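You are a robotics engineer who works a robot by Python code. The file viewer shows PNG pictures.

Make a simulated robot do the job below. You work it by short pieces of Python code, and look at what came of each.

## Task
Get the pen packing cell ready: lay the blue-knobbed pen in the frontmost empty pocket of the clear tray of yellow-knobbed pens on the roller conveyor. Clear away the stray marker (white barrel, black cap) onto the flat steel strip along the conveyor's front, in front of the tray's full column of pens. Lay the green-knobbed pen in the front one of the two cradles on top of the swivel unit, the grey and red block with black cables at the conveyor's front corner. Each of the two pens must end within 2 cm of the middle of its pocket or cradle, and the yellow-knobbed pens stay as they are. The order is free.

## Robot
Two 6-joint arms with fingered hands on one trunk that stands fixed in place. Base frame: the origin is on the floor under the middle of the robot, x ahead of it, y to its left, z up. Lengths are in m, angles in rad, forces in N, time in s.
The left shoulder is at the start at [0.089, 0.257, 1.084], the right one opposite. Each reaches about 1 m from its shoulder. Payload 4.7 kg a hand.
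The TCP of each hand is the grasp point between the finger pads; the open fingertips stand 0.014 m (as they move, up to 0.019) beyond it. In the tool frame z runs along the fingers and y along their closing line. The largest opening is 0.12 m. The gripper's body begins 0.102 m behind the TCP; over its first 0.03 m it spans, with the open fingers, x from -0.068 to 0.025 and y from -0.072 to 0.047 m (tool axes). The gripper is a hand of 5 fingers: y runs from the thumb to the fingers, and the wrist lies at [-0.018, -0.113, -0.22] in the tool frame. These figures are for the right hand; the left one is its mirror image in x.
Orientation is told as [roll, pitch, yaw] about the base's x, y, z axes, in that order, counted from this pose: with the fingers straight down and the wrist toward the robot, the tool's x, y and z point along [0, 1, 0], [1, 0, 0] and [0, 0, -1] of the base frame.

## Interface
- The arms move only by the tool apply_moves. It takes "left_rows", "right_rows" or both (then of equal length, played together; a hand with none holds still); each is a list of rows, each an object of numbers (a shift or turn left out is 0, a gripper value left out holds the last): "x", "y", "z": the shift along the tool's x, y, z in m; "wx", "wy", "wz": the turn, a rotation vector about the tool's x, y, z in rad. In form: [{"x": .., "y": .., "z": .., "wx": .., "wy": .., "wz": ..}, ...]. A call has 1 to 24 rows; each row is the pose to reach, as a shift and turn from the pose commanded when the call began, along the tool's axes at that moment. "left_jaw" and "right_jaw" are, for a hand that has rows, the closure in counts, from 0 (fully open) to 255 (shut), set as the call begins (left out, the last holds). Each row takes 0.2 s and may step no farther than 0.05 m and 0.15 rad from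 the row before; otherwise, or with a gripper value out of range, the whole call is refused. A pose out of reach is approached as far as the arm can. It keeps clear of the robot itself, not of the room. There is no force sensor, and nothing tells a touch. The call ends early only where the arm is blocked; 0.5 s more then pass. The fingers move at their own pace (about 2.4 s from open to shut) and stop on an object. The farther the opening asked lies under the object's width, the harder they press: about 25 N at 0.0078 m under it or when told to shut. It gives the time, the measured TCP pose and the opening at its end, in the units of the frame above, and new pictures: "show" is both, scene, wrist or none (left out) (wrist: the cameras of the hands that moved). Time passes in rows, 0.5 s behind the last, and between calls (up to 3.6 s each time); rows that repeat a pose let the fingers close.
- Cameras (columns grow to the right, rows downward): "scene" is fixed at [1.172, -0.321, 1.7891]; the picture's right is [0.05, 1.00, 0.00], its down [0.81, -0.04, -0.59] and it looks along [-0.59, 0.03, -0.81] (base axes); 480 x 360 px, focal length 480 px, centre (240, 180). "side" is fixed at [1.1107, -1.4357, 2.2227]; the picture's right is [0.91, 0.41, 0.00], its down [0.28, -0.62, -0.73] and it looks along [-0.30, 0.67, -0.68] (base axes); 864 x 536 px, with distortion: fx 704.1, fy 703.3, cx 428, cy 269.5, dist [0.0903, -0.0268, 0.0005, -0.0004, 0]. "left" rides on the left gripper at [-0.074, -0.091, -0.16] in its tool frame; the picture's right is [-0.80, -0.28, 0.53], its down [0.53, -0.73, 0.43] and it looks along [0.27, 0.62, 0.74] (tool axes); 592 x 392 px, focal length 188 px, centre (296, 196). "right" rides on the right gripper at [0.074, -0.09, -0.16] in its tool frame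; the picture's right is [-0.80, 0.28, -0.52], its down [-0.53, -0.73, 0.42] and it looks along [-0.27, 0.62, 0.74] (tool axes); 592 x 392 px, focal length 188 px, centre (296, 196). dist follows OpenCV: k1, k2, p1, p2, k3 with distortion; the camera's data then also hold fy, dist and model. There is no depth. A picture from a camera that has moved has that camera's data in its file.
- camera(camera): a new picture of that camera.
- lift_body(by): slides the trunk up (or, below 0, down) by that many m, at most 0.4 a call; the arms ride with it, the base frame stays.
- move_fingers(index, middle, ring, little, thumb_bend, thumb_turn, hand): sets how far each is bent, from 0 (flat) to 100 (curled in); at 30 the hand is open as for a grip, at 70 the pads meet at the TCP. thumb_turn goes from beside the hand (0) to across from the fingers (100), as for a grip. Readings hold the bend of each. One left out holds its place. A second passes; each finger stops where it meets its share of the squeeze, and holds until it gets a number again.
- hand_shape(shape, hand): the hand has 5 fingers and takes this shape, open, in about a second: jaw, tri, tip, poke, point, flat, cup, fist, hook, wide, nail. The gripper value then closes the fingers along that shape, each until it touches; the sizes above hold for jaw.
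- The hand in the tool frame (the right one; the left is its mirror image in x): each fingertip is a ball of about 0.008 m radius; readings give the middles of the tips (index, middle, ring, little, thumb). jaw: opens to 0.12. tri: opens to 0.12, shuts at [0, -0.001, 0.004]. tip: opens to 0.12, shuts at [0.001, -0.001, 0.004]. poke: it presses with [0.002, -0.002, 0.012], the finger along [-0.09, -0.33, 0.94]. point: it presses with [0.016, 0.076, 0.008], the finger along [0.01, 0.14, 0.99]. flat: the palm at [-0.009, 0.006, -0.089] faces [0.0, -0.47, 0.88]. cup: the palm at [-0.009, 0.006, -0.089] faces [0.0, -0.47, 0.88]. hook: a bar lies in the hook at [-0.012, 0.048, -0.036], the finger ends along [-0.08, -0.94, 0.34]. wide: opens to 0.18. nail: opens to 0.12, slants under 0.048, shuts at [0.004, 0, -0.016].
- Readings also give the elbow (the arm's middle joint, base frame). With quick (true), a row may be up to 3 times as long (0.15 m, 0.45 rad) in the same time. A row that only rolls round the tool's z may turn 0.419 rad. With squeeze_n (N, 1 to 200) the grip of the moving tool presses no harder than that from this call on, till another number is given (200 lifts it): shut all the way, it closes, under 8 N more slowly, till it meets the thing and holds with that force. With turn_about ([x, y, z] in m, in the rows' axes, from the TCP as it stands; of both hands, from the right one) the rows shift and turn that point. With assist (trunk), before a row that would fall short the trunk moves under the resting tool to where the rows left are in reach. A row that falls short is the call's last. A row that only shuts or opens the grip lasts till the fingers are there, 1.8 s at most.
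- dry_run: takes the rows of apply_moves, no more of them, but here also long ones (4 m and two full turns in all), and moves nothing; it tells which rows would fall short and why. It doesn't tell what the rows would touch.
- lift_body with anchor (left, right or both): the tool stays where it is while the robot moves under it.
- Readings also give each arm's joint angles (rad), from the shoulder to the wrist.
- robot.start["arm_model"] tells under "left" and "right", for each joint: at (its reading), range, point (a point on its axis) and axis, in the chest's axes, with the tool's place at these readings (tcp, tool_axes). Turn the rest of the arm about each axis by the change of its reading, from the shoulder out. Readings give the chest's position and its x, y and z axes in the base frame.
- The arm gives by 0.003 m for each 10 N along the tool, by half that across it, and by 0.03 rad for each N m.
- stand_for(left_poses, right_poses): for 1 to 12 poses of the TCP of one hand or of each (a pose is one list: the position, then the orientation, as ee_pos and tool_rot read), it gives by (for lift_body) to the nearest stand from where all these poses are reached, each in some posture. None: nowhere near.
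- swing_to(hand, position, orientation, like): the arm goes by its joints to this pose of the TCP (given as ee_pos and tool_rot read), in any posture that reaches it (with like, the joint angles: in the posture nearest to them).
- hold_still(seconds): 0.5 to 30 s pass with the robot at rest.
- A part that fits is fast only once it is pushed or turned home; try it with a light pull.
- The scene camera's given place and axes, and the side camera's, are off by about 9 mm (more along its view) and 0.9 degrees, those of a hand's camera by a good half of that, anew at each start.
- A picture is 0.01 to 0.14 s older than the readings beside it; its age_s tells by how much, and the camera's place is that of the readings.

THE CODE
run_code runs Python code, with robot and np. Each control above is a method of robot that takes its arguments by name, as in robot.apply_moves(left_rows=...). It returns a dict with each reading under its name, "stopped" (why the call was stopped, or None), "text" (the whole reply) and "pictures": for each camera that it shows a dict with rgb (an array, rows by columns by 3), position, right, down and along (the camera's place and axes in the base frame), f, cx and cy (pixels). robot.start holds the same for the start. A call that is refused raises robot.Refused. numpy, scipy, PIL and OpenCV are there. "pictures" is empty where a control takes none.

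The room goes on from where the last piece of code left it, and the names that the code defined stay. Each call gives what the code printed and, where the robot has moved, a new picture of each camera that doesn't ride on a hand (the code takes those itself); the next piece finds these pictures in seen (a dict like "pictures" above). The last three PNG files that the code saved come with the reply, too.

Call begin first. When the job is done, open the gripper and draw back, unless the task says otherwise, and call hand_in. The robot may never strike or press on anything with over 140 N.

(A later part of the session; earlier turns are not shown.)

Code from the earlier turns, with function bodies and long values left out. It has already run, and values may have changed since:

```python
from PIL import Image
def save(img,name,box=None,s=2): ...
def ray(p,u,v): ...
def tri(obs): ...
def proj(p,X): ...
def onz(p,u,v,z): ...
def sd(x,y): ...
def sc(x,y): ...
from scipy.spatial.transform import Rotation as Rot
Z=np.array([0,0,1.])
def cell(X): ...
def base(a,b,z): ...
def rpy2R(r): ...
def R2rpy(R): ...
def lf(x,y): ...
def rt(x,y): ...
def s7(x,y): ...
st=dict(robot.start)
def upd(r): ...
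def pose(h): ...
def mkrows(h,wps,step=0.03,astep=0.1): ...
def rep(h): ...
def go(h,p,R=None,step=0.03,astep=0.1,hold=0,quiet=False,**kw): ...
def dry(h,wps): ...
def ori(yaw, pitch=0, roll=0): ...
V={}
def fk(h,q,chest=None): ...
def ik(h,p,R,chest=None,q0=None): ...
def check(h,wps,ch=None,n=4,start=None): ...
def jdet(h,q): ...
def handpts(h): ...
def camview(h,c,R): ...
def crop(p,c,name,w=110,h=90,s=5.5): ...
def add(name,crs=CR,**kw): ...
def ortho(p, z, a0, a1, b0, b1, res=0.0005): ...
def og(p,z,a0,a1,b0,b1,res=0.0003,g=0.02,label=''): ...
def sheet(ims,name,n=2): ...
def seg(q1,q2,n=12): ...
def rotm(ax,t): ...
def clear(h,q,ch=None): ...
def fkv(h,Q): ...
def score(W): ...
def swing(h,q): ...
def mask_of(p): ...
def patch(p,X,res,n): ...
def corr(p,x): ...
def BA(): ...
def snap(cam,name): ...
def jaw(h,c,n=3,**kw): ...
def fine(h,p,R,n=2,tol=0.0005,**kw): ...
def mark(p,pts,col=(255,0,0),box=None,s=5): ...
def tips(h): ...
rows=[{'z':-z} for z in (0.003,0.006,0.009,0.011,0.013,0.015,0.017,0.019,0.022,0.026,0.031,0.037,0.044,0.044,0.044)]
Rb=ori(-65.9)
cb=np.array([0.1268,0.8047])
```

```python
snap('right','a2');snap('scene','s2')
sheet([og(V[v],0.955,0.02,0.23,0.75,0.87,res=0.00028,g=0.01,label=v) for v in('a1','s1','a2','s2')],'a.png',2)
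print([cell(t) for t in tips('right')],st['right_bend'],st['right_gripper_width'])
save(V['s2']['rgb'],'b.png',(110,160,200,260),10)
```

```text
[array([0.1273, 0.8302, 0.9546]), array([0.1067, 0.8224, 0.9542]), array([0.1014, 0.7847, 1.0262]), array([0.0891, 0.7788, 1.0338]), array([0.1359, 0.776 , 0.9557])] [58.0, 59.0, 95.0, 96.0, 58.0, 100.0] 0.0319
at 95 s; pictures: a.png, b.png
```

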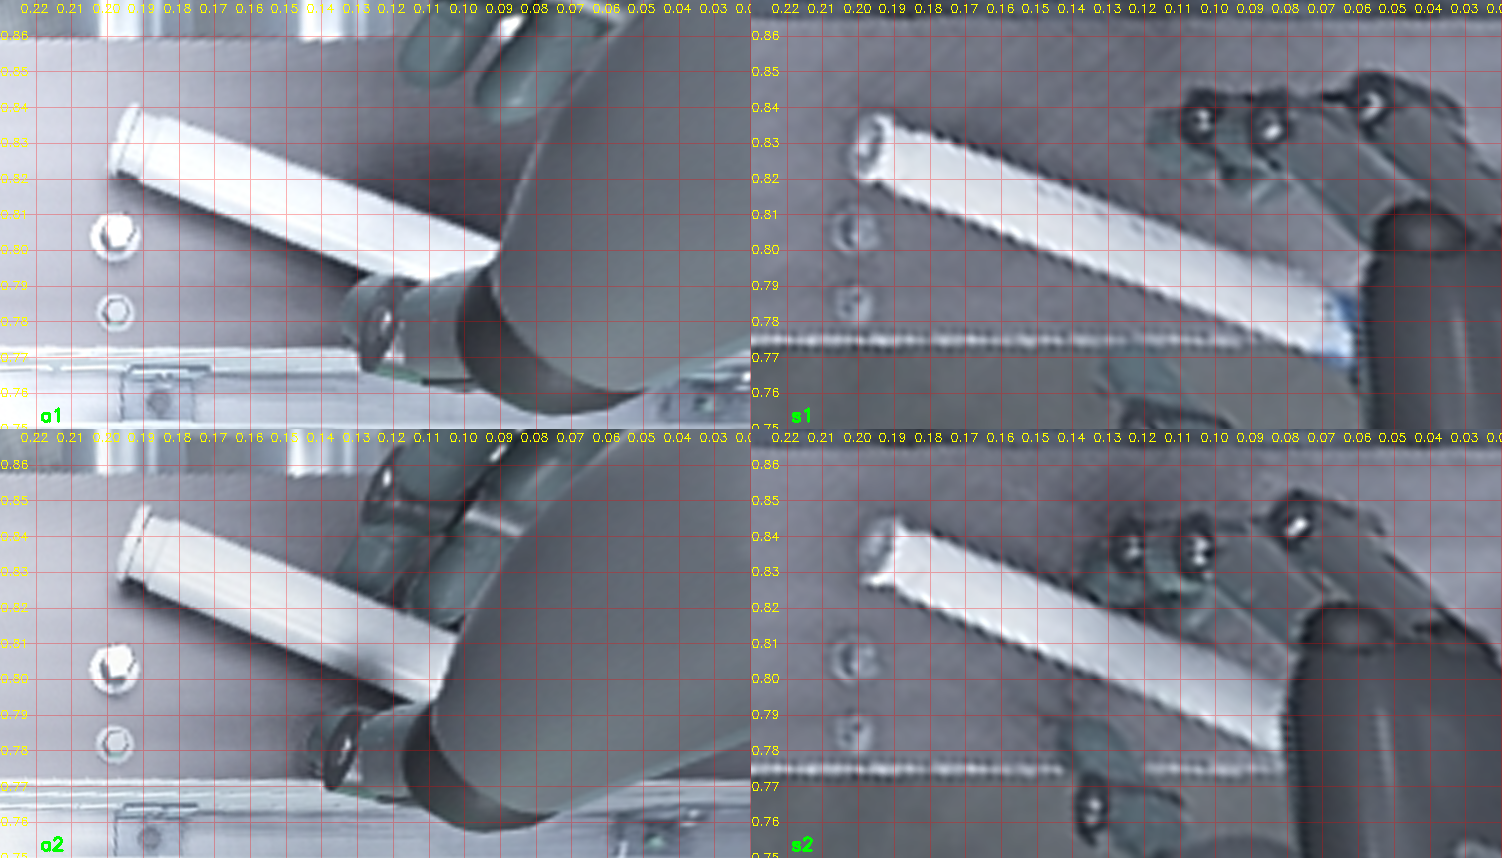

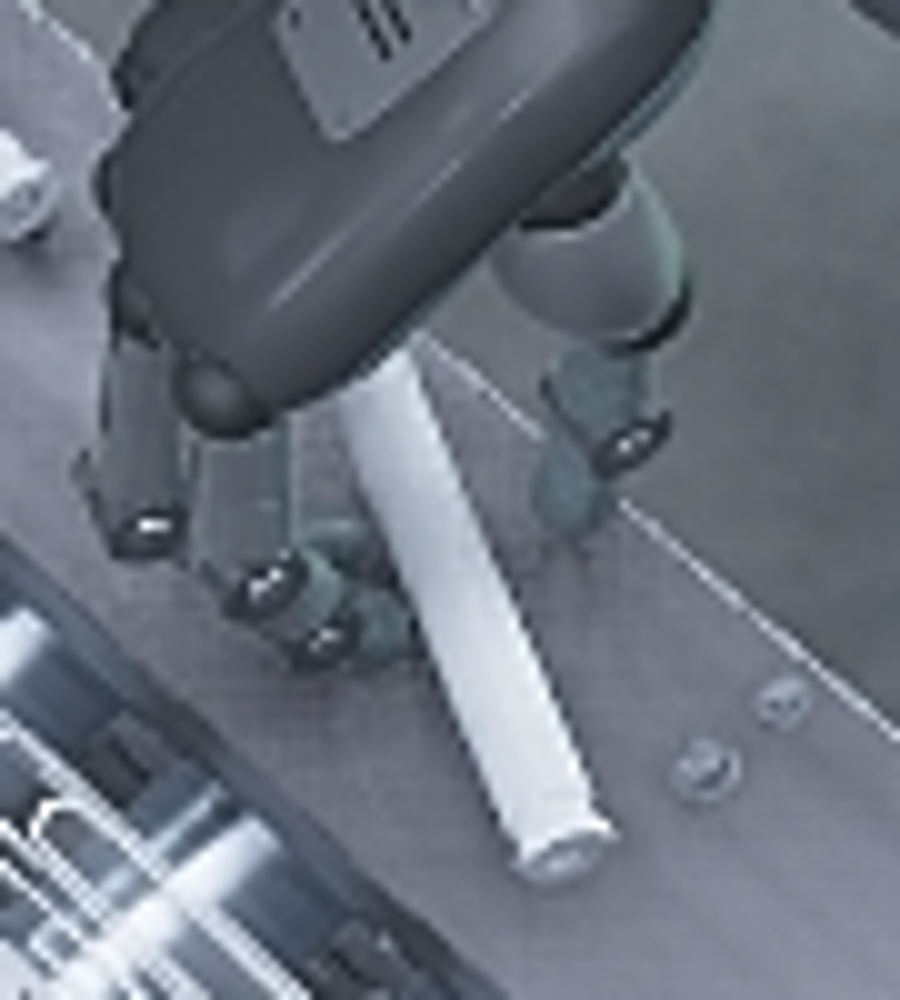

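```python
upd(robot.apply_moves(right_rows=[{'z':-0.0007}]*2));rep('right');print(st['right_fingertips'],st['right_bend'])
jaw('right',255,8,squeeze_n=7)
rep('right');print([cell(t) for t in tips('right')])
snap('right','a2');snap('scene','s2')
sheet([og(V[v],0.955,0.02,0.23,0.75,0.87,res=0.00028,g=0.01,label=v) for v in('a2','s2')],'a.png',2)
Image.fromarray(mark(V['a2'],tips('right'),box=(170,130,380,330))).save('b.png')
```

```text
right cell [0.126  0.8031 0.9591] rpy [ -0.3   0.3 -65.7] w 0.0321 elbow [-0.0929  0.483   1.0943] q [0.405, 0.37, 0.0, 1.548, -0.222, -1.688, 1.11] t 95.7
[[0.0102, 0.0228, 0.0045], [-0.0117, 0.0241, 0.0034], [-0.0297, -0.0089, -0.0664], [-0.044, -0.0103, -0.0745], [0.0001, -0.0244, 0.0038]] [60.0, 60.0, 95.0, 96.0, 60.0, 100.0]
jaw 255 w 0.0147 bend [65.0, 66.0, 100.0, 100.0, 65.0, 100.0] tips [[0.0104, 0.016, 0.0049], [-0.0114, 0.0151, 0.0052], [-0.0294, -0.0077, -0.0744], [-0.0432, -0.0085, -0.0825], [0.0002, -0.0172, 0.0027]]
right cell [0.1258 0.8032 0.9594] rpy [ -0.3   0.3 -65.7] w 0.0147 elbow [-0.0929  0.483   1.0943] q [0.403, 0.37, 0.0, 1.55, -0.222, -1.688, 1.11] t 97.9
[array([0.1299, 0.8218, 0.9544]), array([0.1098, 0.8133, 0.9542]), array([0.1012, 0.7862, 1.034 ]), array([0.0886, 0.7806, 1.0422]), array([0.132 , 0.7872, 0.9568])]
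at 98 s; pictures: scene, side, a.png, b.png
```

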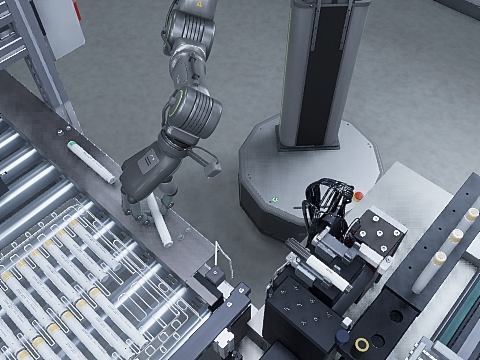

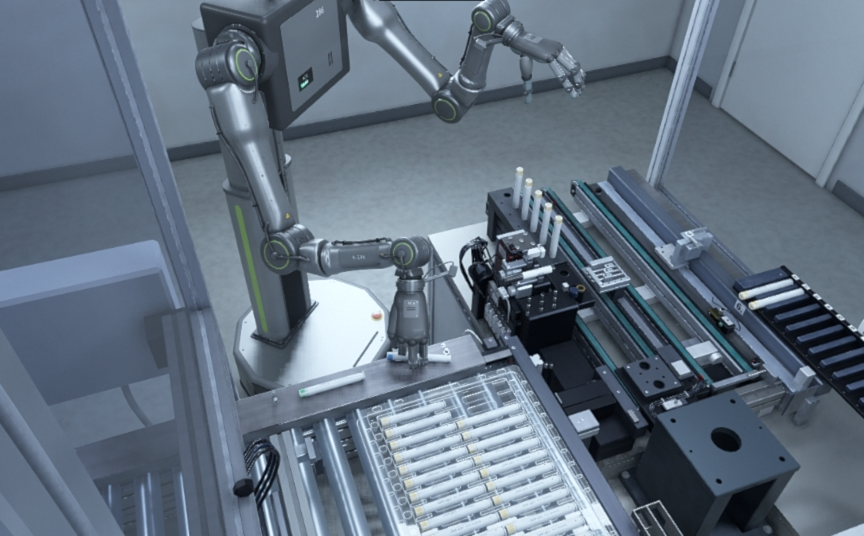

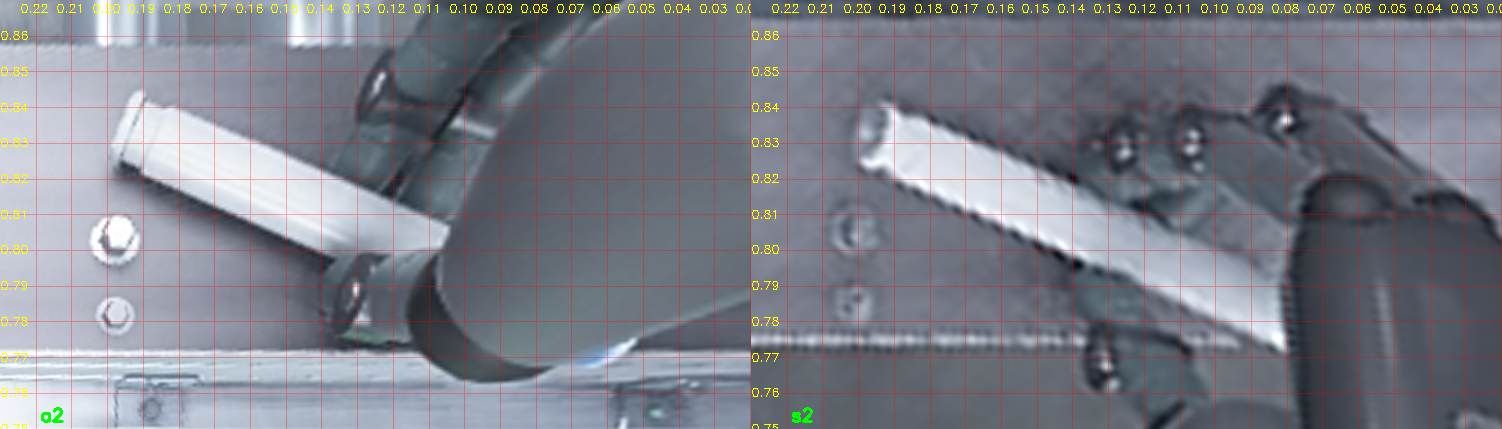

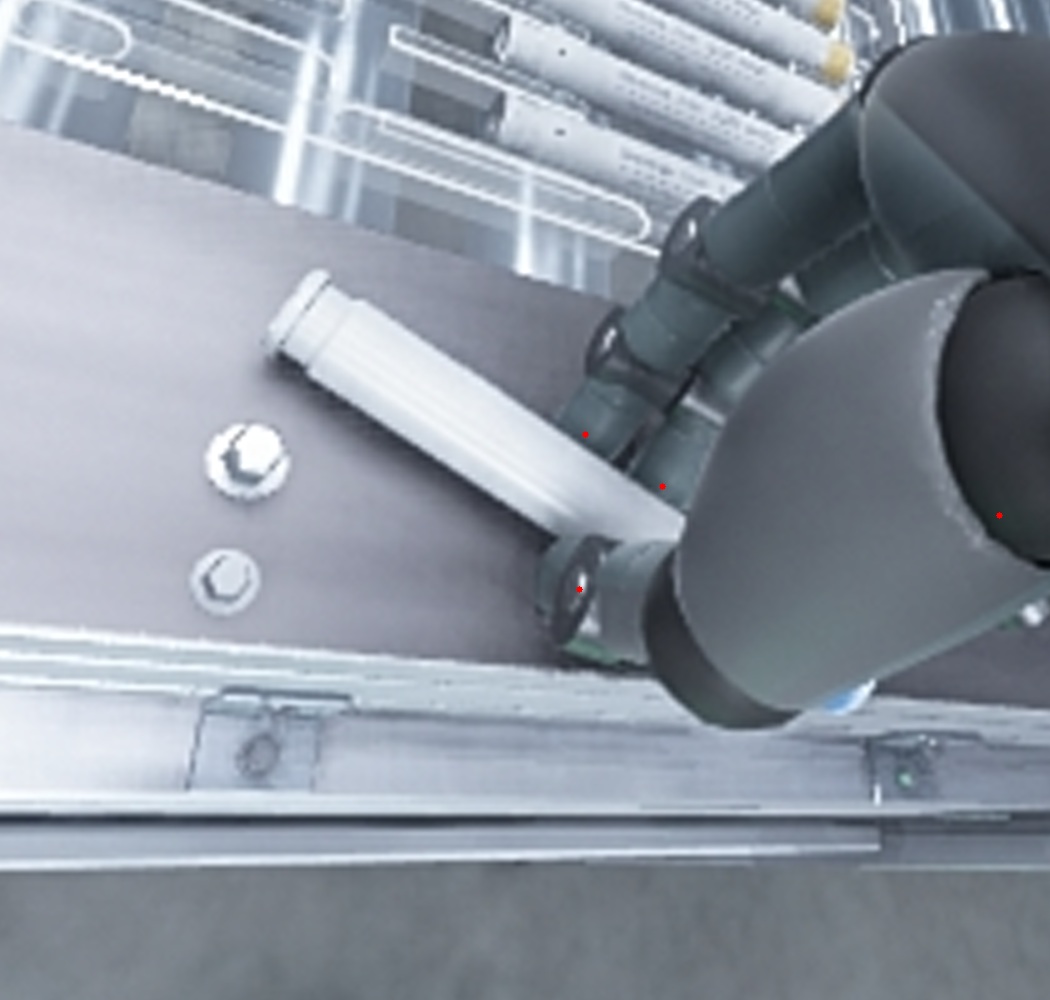

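```python
go('right',pose('right')[0]+0.035*Z,Rb,step=0.006,hold=2)
print(st['right_fingertips'])
snap('right','h1');snap('scene','s2');snap('side','d2')
Image.fromarray(mark(V['h1'],tips('right'),box=(170,130,380,330))).save('b.png')
save(V['s2']['rgb'],'a.png',(110,150,220,260),8)
```

```text
right cell [0.1261 0.8031 0.9941] rpy [  0.2   0.1 -66.2] w 0.0137 elbow [-0.0901  0.4931  1.1041] q [0.426, 0.393, 0.0, 1.616, -0.206, -1.772, 1.101] t 99.7
[[0.0104, 0.016, 0.0049], [-0.0114, 0.0151, 0.0052], [-0.0294, -0.006, -0.0769], [-0.0434, -0.0068, -0.0838], [0.0, -0.0167, 0.0041]]
at 100 s; pictures: scene, side, b.png, a.png
```

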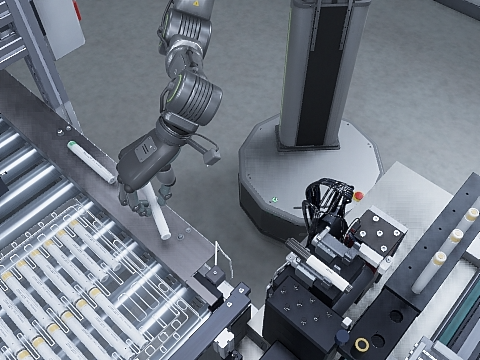

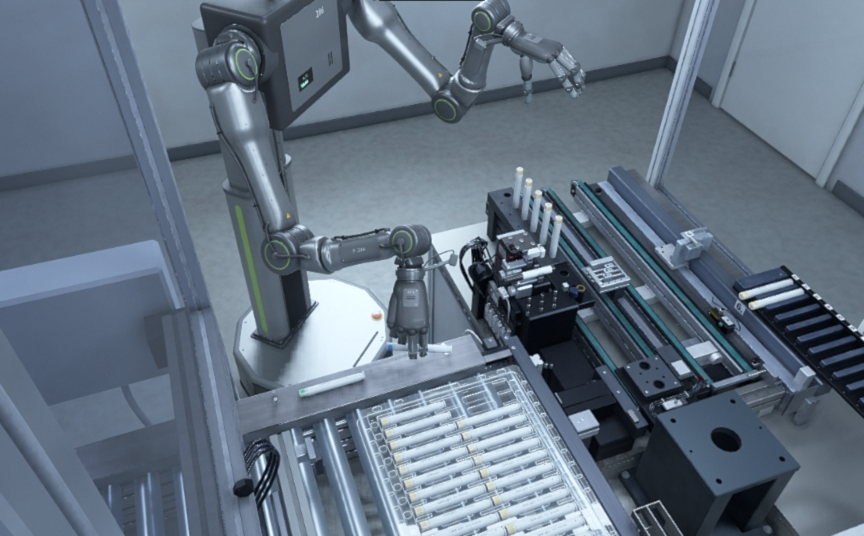

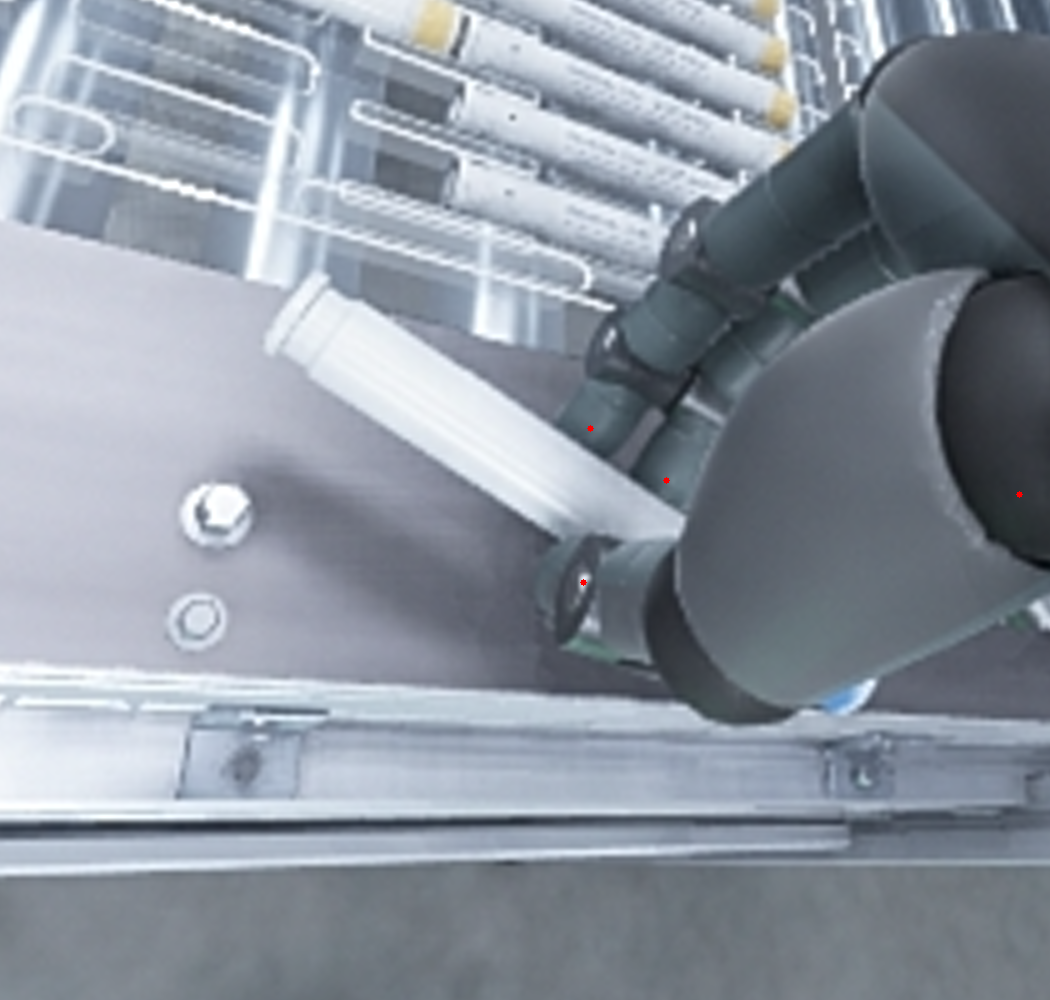

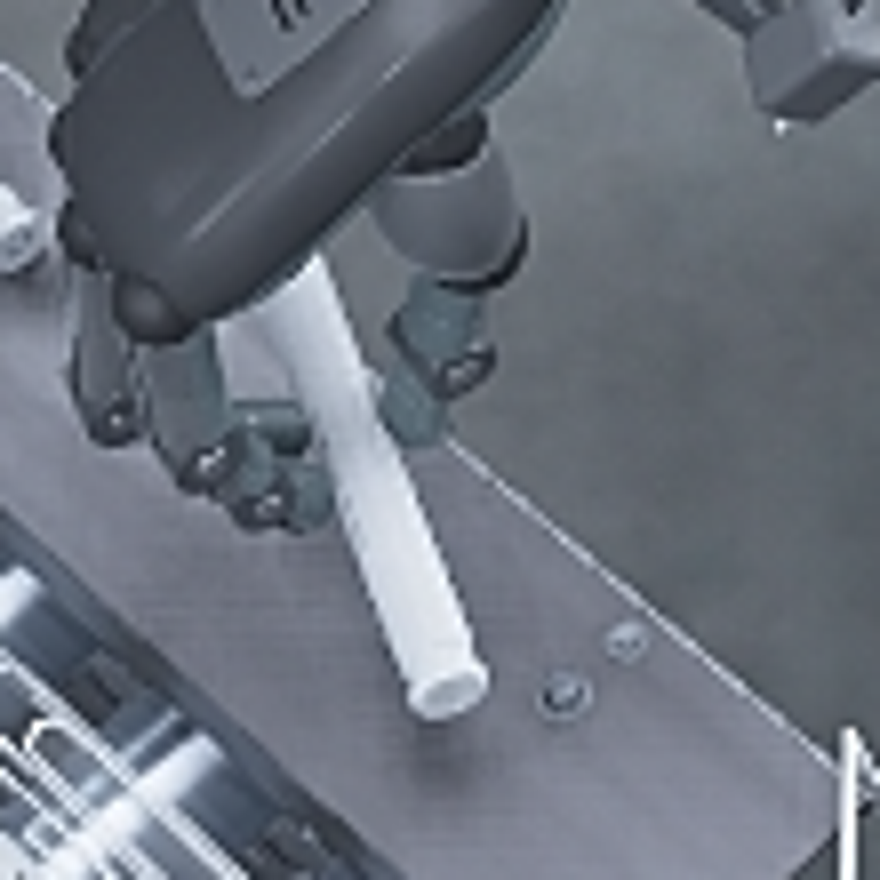

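```python
for v in ('R2','R3','R4','R5','R8','a1','a2','h1'):
    p,R=V[v]['tcp'];r=V[v]['raw'];print(v,R.T@(r['position']-p),R.T@r['along'])
def hold_pose(c_tool,d_tool,c,tilt,yaw=0,roll=0):
    # pen centre c (cell), pen axis along +a (turned by yaw toward +b, roll raises the +a end), hand tilted about the pen axis
    d=np.array(d_tool,float);d/=np.linalg.norm(d);y=np.array([0,1.,0]);y-=d*(y@d);y/=np.linalg.norm(y);F=np.array([d,y,np.cross(d,y)]).T
    R=ori(-45-yaw,0,roll)@Rot.from_rotvec([-np.radians(tilt),0,0]).as_matrix()@F.T
    return base(*c)-R@np.array(c_tool),R
ct=np.array([0.001,0.0,0.004]);dt=np.array([1,0.048,0])
p,R=hold_pose(ct,dt,(0.223,0.926,0.975),25);print(cell(p),np.degrees(R2rpy(R)),cell(R[:,2]))
p2,R2_=hold_pose(ct,dt,(0.223,0.926,0.935),25)
check('right',[(p+0.02*Z,R),(p2,R2_)],n=3)
dry('right',[(p+0.02*Z,R),(p2,R2_)])
```

```text
R2 [ 0.0736 -0.0914 -0.1612] [-0.2649  0.6224  0.7366]
R3 [ 0.0732 -0.09   -0.1578] [-0.2638  0.6211  0.738 ]
R4 [ 0.0737 -0.0919 -0.1592] [-0.2664  0.6215  0.7367]
R5 [ 0.0726 -0.0913 -0.16  ] [-0.2669  0.622   0.7361]
R8 [ 0.074  -0.0906 -0.1593] [-0.2674  0.6203  0.7374]
a1 [ 0.0748 -0.0896 -0.1609] [-0.2679  0.6208  0.7369]
a2 [ 0.0737 -0.09   -0.1602] [-0.2653  0.6216  0.737 ]
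h1 [ 0.0743 -0.0909 -0.1596] [-0.2669  0.6195  0.7384]
[0.222  0.9244 0.9786] [ -1.2807 -24.9693 -41.9683] [-0.      0.4226 -0.9063]
[0.158 0.844 0.996] [ 0.46  0.36  0.    1.5  -0.31 -1.54  1.02] e 0.0 m 0.47 [-0.07  0.49  1.11] {'box': 0.229, 'post': 0.242, 'sw': 0.237}
[0.19  0.884 0.997] [ 0.5   0.34  0.    1.38 -0.41 -1.29  0.96] e 0.0 m 0.71 [-0.05  0.5   1.11] {'box': 0.245, 'post': 0.253, 'sw': 0.252}
[0.222 0.924 0.999] [ 0.54  0.33  0.    1.23 -0.5  -1.03  0.94] e 0.0 m 0.73 [-0.04  0.5   1.12] {'box': 0.258, 'post': 0.26, 'sw': 0.263}
[0.222 0.924 0.979] [ 0.54  0.32  0.    1.18 -0.53 -0.98  0.98] e 0.0 m 0.72 [-0.03  0.5   1.12] {'box': 0.261, 'post': 0.264, 'sw': 0.265}
[0.222 0.924 0.959] [ 0.54  0.31  0.    1.12 -0.56 -0.94  1.02] e 0.0 m 0.71 [-0.03  0.5   1.12] {'box': 0.264, 'post': 0.268, 'sw': 0.268}
[0.222 0.924 0.939] [ 0.54  0.3   0.    1.06 -0.6  -0.89  1.07] e 0.0 m 0.7 [-0.03  0.49  1.12] {'box': 0.268, 'post': 0.273, 'sw': 0.272}
every row is in reach
right fingertips at the last pose, as now bent (base frame): [[0.83, -0.5, 0.941], [0.815, -0.515, 0.941], [0.764, -0.492, 1.007], [0.751, -0.5, 1.013], [0.801, -0.488, 0.928]]
at 100 s; pictures: scene, side
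```

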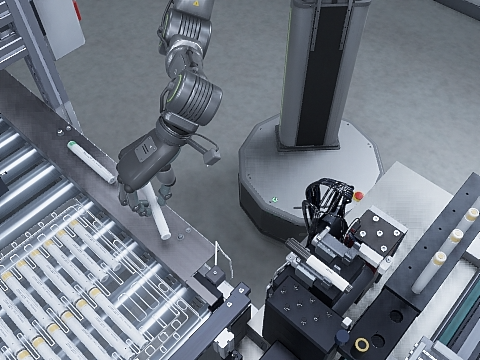

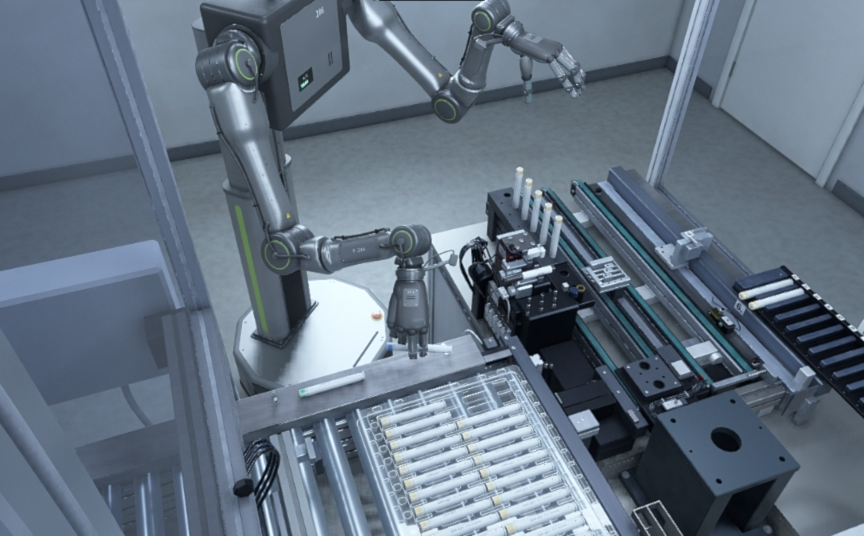

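```python
TC={}
for h in('right','left'):
    ts=[];rs=[]
    for v in V.values():
        if v['cam']==h and 'tcp' in v:
            p,R=v['tcp'];r=v['raw'];ts.append(R.T@(r['position']-p));rs.append(R.T@np.array([r['right'],r['down'],r['along']]).T)
    TC[h]=(np.mean(ts,0),Rot.from_matrix(rs).mean().as_matrix());print(h,TC[h][0],np.std(ts,0),len(ts))
def cpose(v):
    r=v['raw'];t,Q=TC[v['cam']];R=Rot.from_matrix(np.array([r['right'],r['down'],r['along']]).T@Q.T).as_matrix();return r['position']-R@t,R
def hold_pose(c_tool,d_tool,c,tilt,yaw=0,roll=0):
    d=np.array(d_tool,float);d/=np.linalg.norm(d);y=np.array([0,1.,0]);y-=d*(y@d);y/=np.linalg.norm(y);F=np.array([d,y,np.cross(d,y)]).T
    R=ori(-45-yaw,0,roll)@Rot.from_rotvec([np.radians(tilt),0,0]).as_matrix()@F.T
    return base(*c)-R@np.array(c_tool),R
p,R=hold_pose(ct,dt,(0.223,0.926,0.97),25);print(cell(p),np.degrees(R2rpy(R)),cell(R[:,2]))
p2,R2_=hold_pose(ct,dt,(0.223,0.926,0.935),25)
check('right',[(p+0.02*Z,R),(p2,R2_)],n=2)
dry('right',[(p+0.02*Z,R),(p2,R2_)])
go('right',p+0.02*Z,R,step=0.015,astep=0.06,hold=1)
go('right',p,R,step=0.007,hold=3)
snap('right','h2');snap('scene','s2');snap('side','d2')
print(cell(cpose(V['h2'])[0]),np.degrees(R2rpy(cpose(V['h2'])[1])),st['right_fingertips'])
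Image.fromarray(mark(V['h2'],tips('right'),box=(170,130,380,330))).save('b.png')
save(V['s2']['rgb'],'a.png',(70,210,210,350),7)
```

```text
right [ 0.0738 -0.0907 -0.1596] [0.0006 0.0009 0.0009] 16
left [-0.0735 -0.091  -0.161 ] [0.0003 0.0006 0.0008] 6
[0.222  0.9277 0.9736] [  1.2807  24.9693 -41.9683] [ 0.     -0.4226 -0.9063]
[0.174 0.865 0.994] [ 0.65  0.49  0.    1.18  0.12 -1.59  0.9 ] e 0.0 m 0.42 [-0.05  0.56  1.17] {'box': 0.229, 'post': 0.21, 'sw': 0.239}
[0.222 0.928 0.994] [ 1.11  0.52  0.    0.17  0.32 -1.13  0.47] e 0.011 m 0.14 [0.06 0.62 1.34] {'box': 0.299, 'post': 0.28, 'sw': 0.32}
[0.222 0.928 0.966] [ 1.07  0.51  0.    0.17  0.32 -1.08  0.48] e 0.016 m 0.14 [0.05 0.62 1.32] {'box': 0.296, 'post': 0.28, 'sw': 0.316}
[0.222 0.928 0.939] [ 1.04  0.49  0.    0.17  0.32 -1.02  0.49] e 0.023 m 0.14 [0.05 0.61 1.31] {'box': 0.294, 'post': 0.28, 'sw': 0.312}
right hand would fall short: row 1, 2 (row 1: the arm is stretched; short by 0.011 m and 0.035 rad; the last pose is in reach with the trunk moved by -0.15 m; with assist the robot looks for a place from which the rows are in reach)
right fingertips at the last pose, as now bent (base frame): [[0.829, -0.5, 0.928], [0.815, -0.515, 0.928], [0.812, -0.54, 1.011], [0.804, -0.552, 1.017], [0.801, -0.487, 0.943]]
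right cell [0.2191 0.9248 0.992 ] rpy [  0.7  23.5 -43.6] w 0.0128 elbow [0.0526 0.6179 1.3291] q [1.098, 0.52, 0.0, 0.211, 0.293, -1.176, 0.511] t 102.9
right cell [0.2185 0.9231 0.9889] rpy [  0.7  23.5 -43.6] w 0.0126 elbow [0.0546 0.62   1.3333] q [1.103, 0.518, 0.0, 0.192, 0.293, -1.162, 0.508] t 103.6
[0.2172 0.9235 0.99  ] [  0.6512  23.5453 -43.5819] [[0.0096, 0.0149, 0.0056], [-0.0094, 0.0153, 0.0056], [-0.0302, -0.0048, -0.0775], [-0.0434, -0.0068, -0.0838], [-0.0006, -0.0168, 0.0043]]
at 104 s; pictures: scene, side, b.png, a.png
```

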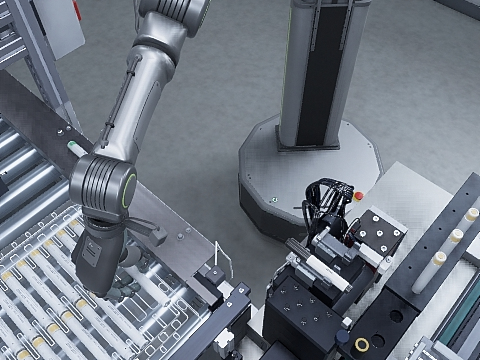

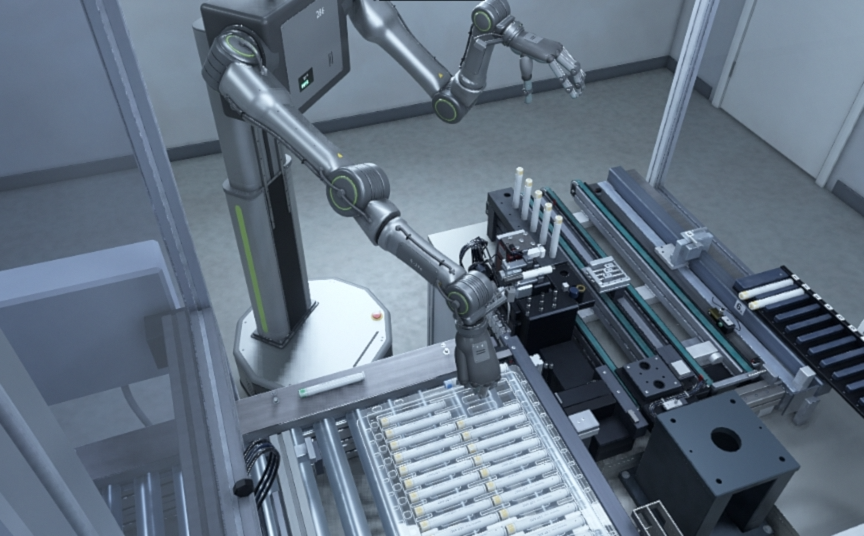

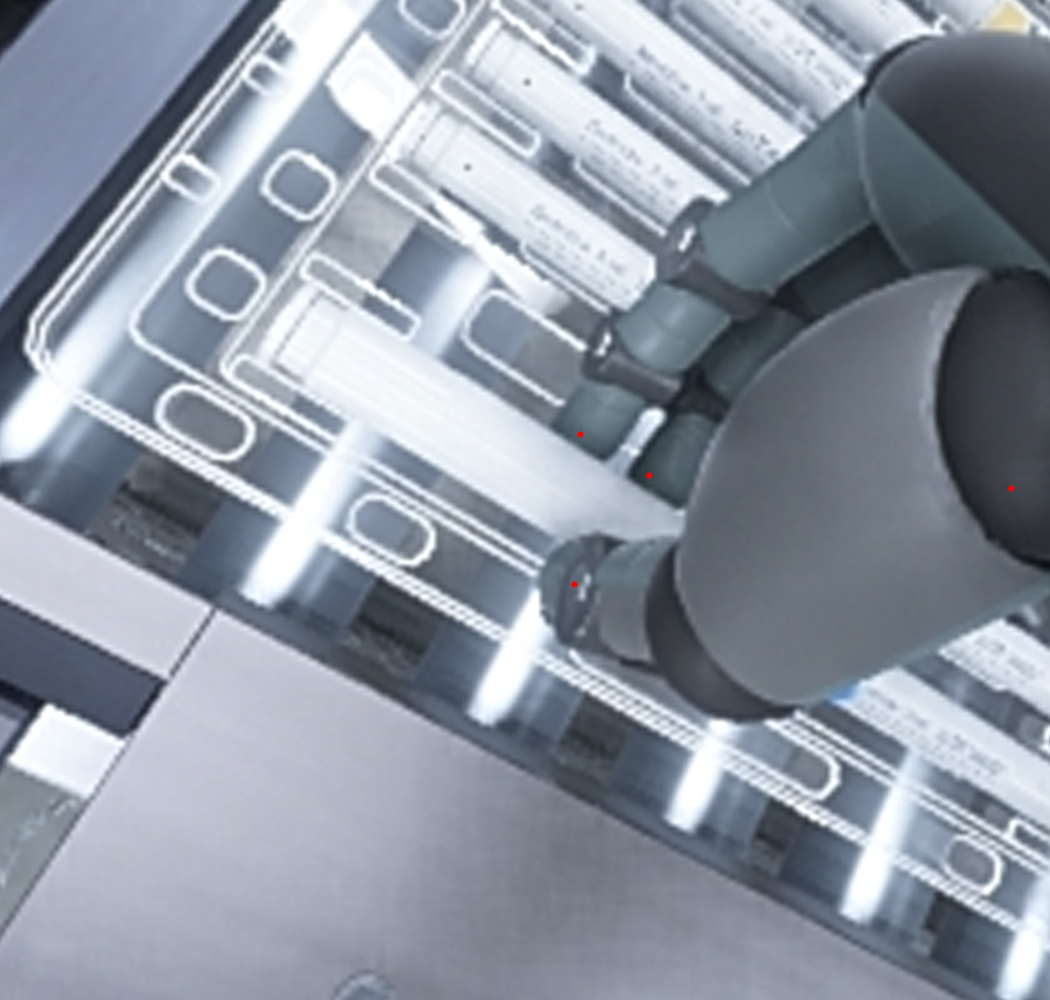

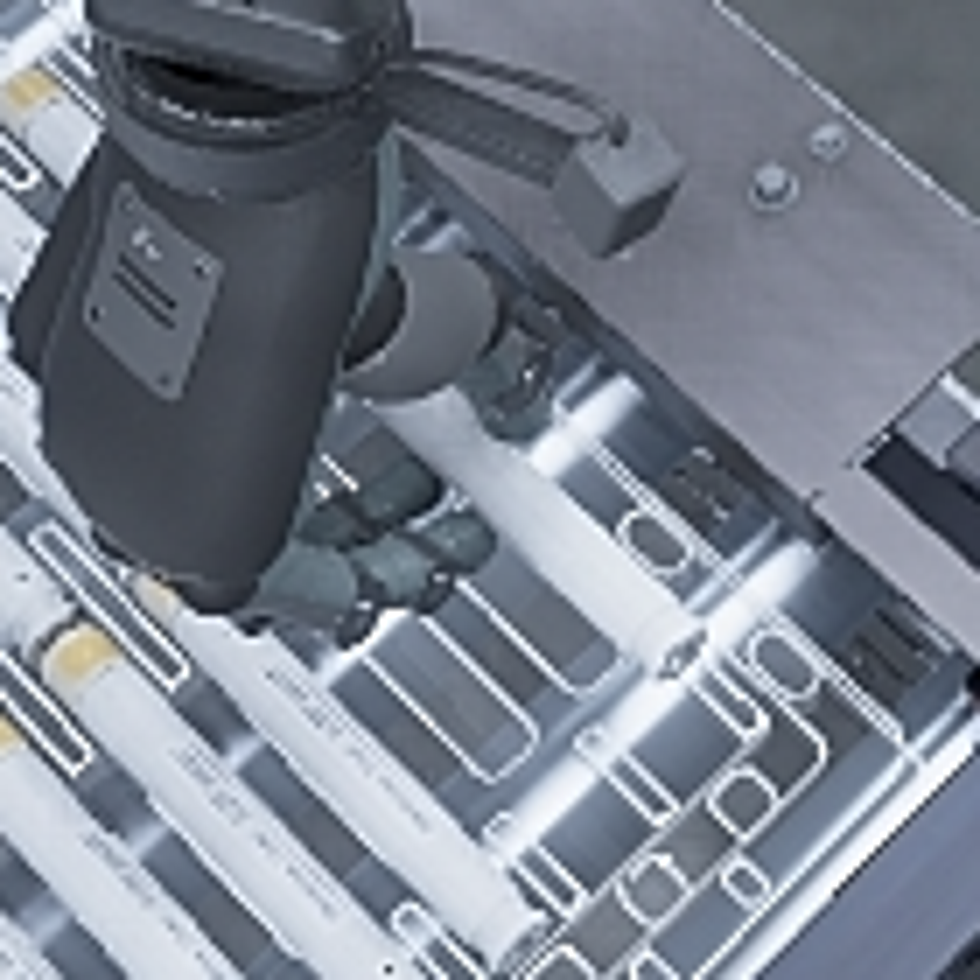

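```python
r=upd(robot.lift_body(by=-0.12,anchor='right'));rep('right');rep('left');print(st['chest position'])
p,R=hold_pose(ct,dt,(0.223,0.926,0.96),25)
go('right',p,R,step=0.007,astep=0.03,hold=3)
snap('right','h2');snap('scene','s2');snap('side','d2')
print(cell(p),cell(cpose(V['h2'])[0]),np.degrees(R2rpy(cpose(V['h2'])[1])),st['right_fingertips'])
def penpts(v,n=5):
    p,R=cpose(V[v]);d=dt/np.linalg.norm(dt);return [p+R@(ct+d*s) for s in np.linspace(-0.0745,0.0745,n)]
print([cell(x) for x in penpts('h2',3)])
Image.fromarray(mark(V['h2'],penpts('h2'),box=(170,130,380,330))).save('b.png')
sheet([og(V[v],0.96,0.12,0.33,0.87,1.00,res=0.00028,g=0.01,label=v) for v in ('h2','s2','d2')],'a.png',2)
```

```text
right cell [0.2164 0.9186 0.9924] rpy [  0.7  23.4 -43.5] w 0.0123 elbow [0.0115 0.6273 1.192 ] q [1.012, 0.59, 0.0, 0.735, 0.33, -1.611, 0.597] t 106.0
left cell [0.617  0.4187 1.2118] rpy [  0.2 -25.3 -10.1] w 0.12 elbow [0.4834 0.1136 1.0684] q [0.84, 0.106, 0.0, 2.046, 0.101, -1.749, 0.152] t 106.0
[0.0071, -0.0015, 1.3287]
right cell [0.2232 0.9309 0.9631] rpy [  1.7  25.  -41.8] w 0.0144 elbow [0.0337 0.6285 1.2204] q [1.093, 0.574, 0.0, 0.464, 0.337, -1.443, 0.511] t 107.8
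[0.222  0.9277 0.9636] [0.223  0.9292 0.9622] [  1.6799  25.011  -41.5654] [[0.0103, 0.0157, 0.0051], [-0.0094, 0.0153, 0.0056], [-0.0302, -0.0048, -0.0775], [-0.0434, -0.0068, -0.0838], [0.0, -0.0175, 0.0022]]
[array([0.1495, 0.9278, 0.9581]), array([0.224 , 0.9275, 0.9586]), array([0.2985, 0.9272, 0.9591])]
at 108 s; pictures: scene, side, b.png, a.png
```

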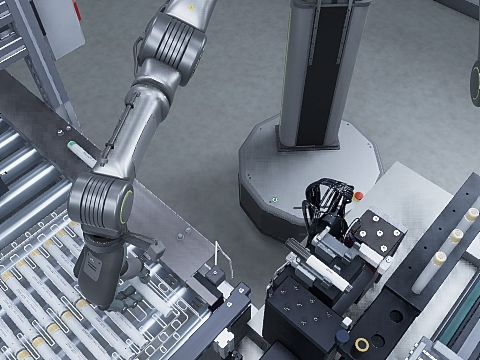

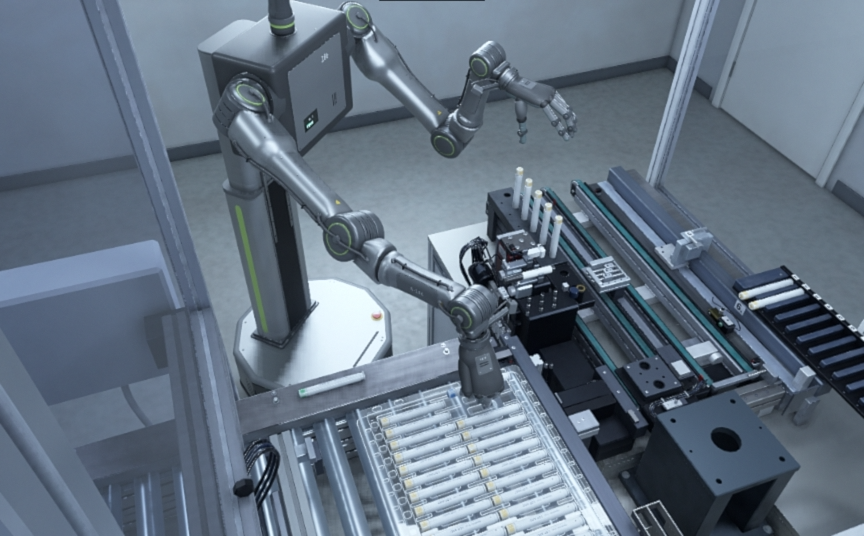

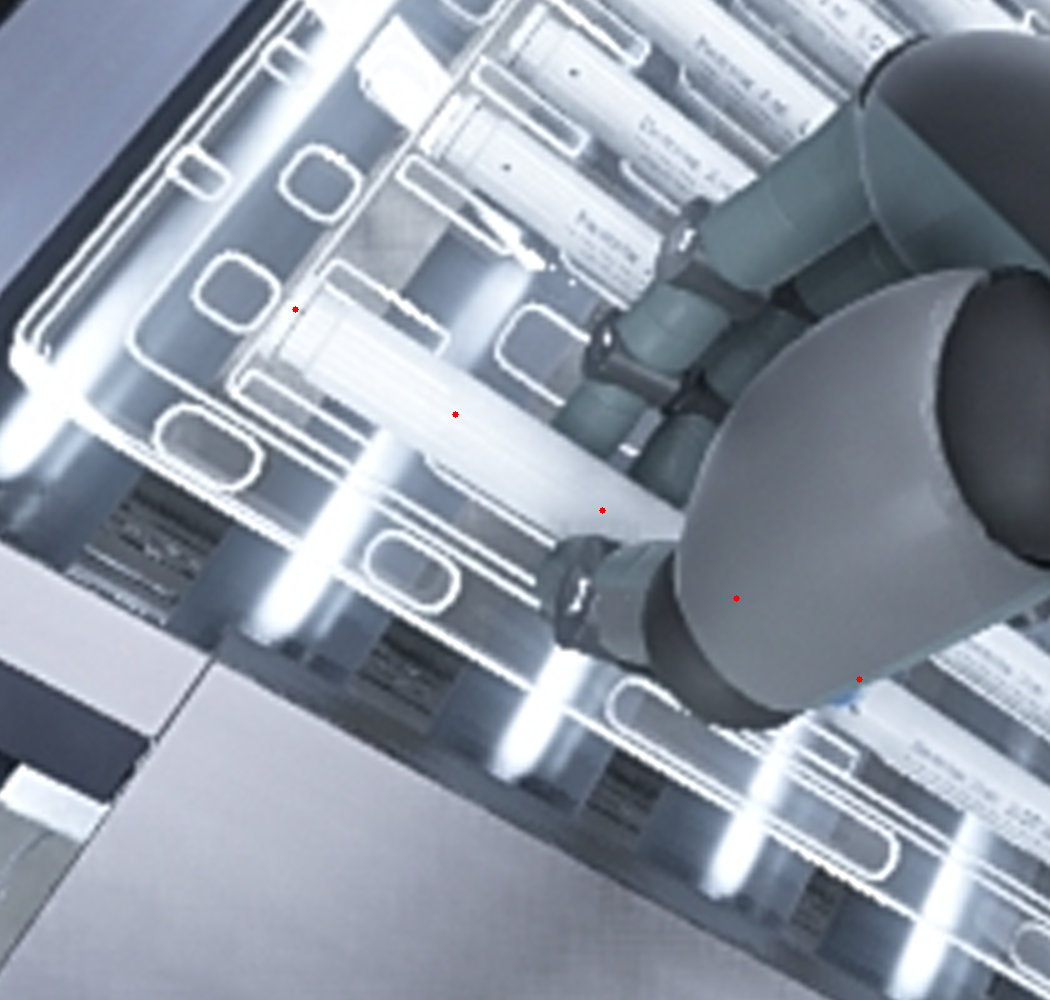

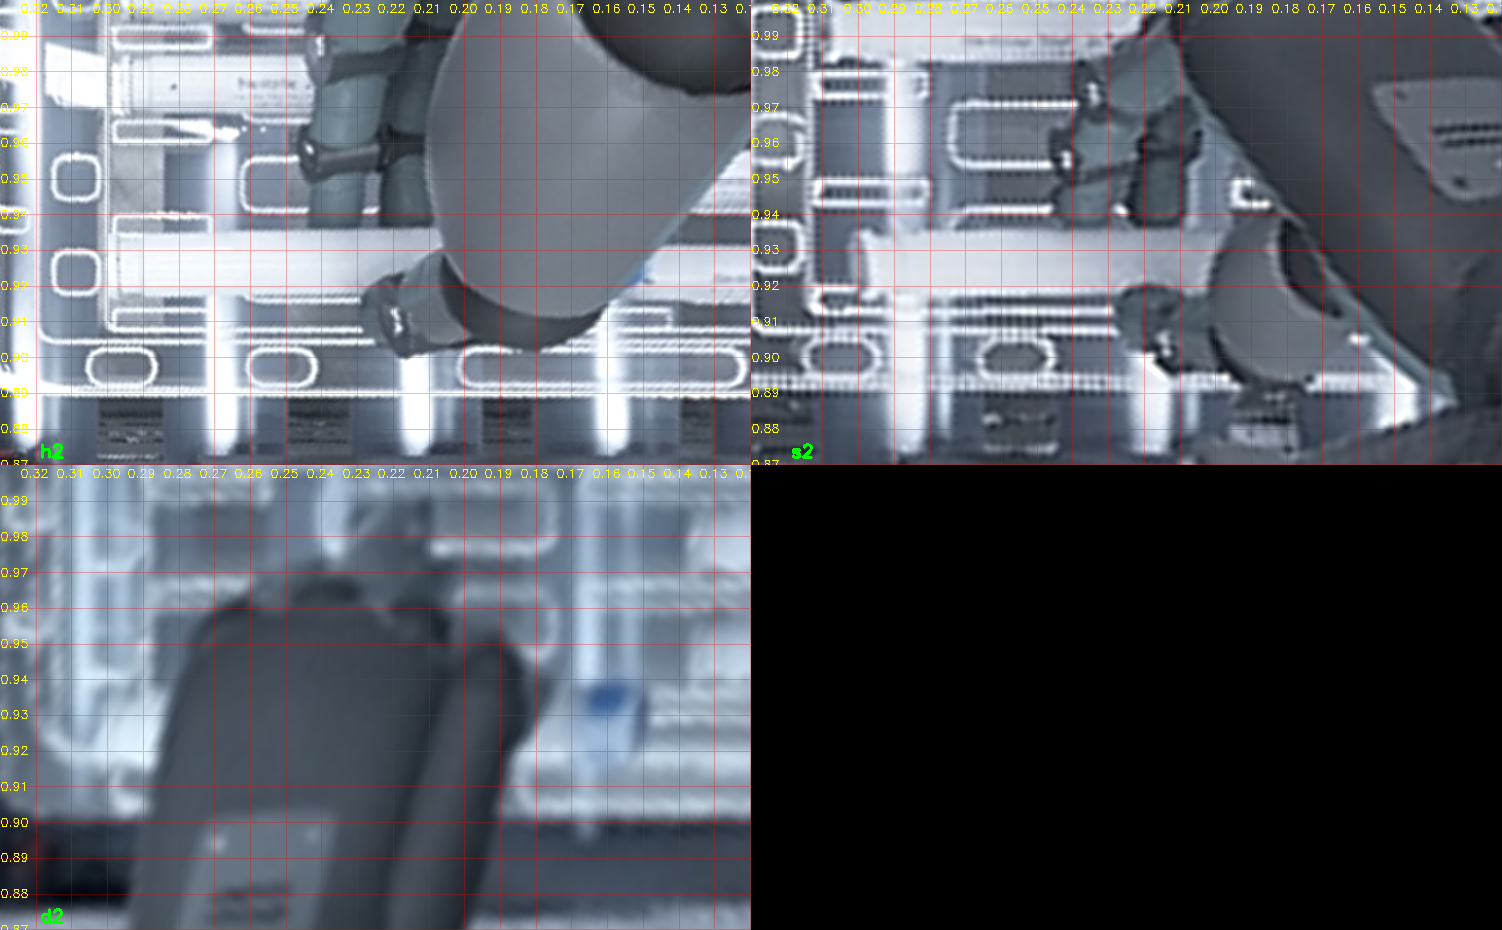

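```python
go('left',pose('left')[0]+0.08*Z,None,hold=1)
r=upd(robot.lift_body(by=-0.05,anchor='right'));rep('right')
def cgo(h,p,R,**kw):
    # closed loop on the camera's (less noisy) pose
    v=snap(h,'_c');pc,Rc=cpose(v);st[h+'_ee_pos']=list(pc);st[h+'_tool_rot']=list(R2rpy(Rc))
    kw.setdefault('hold',3);r=go(h,p,R,quiet=True,**kw)
    v=snap(h,'c');pc,Rc=cpose(v);print('cam-pose',cell(pc),'err mm',np.round(1000*cell(pc-p),1),'deg',np.round(np.degrees(cell(Rot.from_matrix(Rc@R.T).as_rotvec())),2),'w',st[h+'_gripper_width'],'q',st[h+'_joint angles'])
    return r
p,R=hold_pose(ct,dt,(0.223,0.9262,0.955),25);cgo('right',p,R,step=0.005)
p,R=hold_pose(ct,dt,(0.223,0.9262,0.945),25);cgo('right',p,R,step=0.004)
snap('scene','s2');snap('side','d2')
print([cell(x) for x in penpts('c',3)])
Image.fromarray(mark(V['c'],penpts('c'),box=(170,130,380,330))).save('b.png')
sheet([og(V[v],0.945,0.12,0.33,0.87,1.00,res=0.00028,g=0.01,label=v) for v in ('c','s2','d2')],'a.png',2)
```

```text
left cell [0.617  0.4202 1.2905] rpy [  0.2 -25.3 -10.1] w 0.12 elbow [0.5267 0.1346 1.132 ] q [1.011, 0.185, 0.0, 2.016, 0.18, -1.88, 0.232] t 109.6
right cell [0.222  0.9286 0.9654] rpy [  1.1  25.3 -41.9] w 0.0145 elbow [0.0294 0.6355 1.1831] q [1.114, 0.6, 0.0, 0.564, 0.342, -1.571, 0.525] t 111.3
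cam-pose [0.2191 0.9274 0.9578] err mm [-2.9 -0.5 -0.8] deg [-0.32 -0.15  0.11] w 0.0145 q [1.08, 0.6, 0.0, 0.621, 0.342, -1.585, 0.539]
cam-pose [0.2233 0.9272 0.949 ] err mm [ 1.3 -0.8  0.4] deg [ 0.2   0.15 -0.32] w 0.0145 q [1.091, 0.592, 0.0, 0.569, 0.342, -1.552, 0.539]
[array([0.1498, 0.925 , 0.9452]), array([0.2243, 0.9254, 0.9454]), array([0.2988, 0.9259, 0.9456])]
at 115 s; pictures: scene, side, b.png, a.png
```

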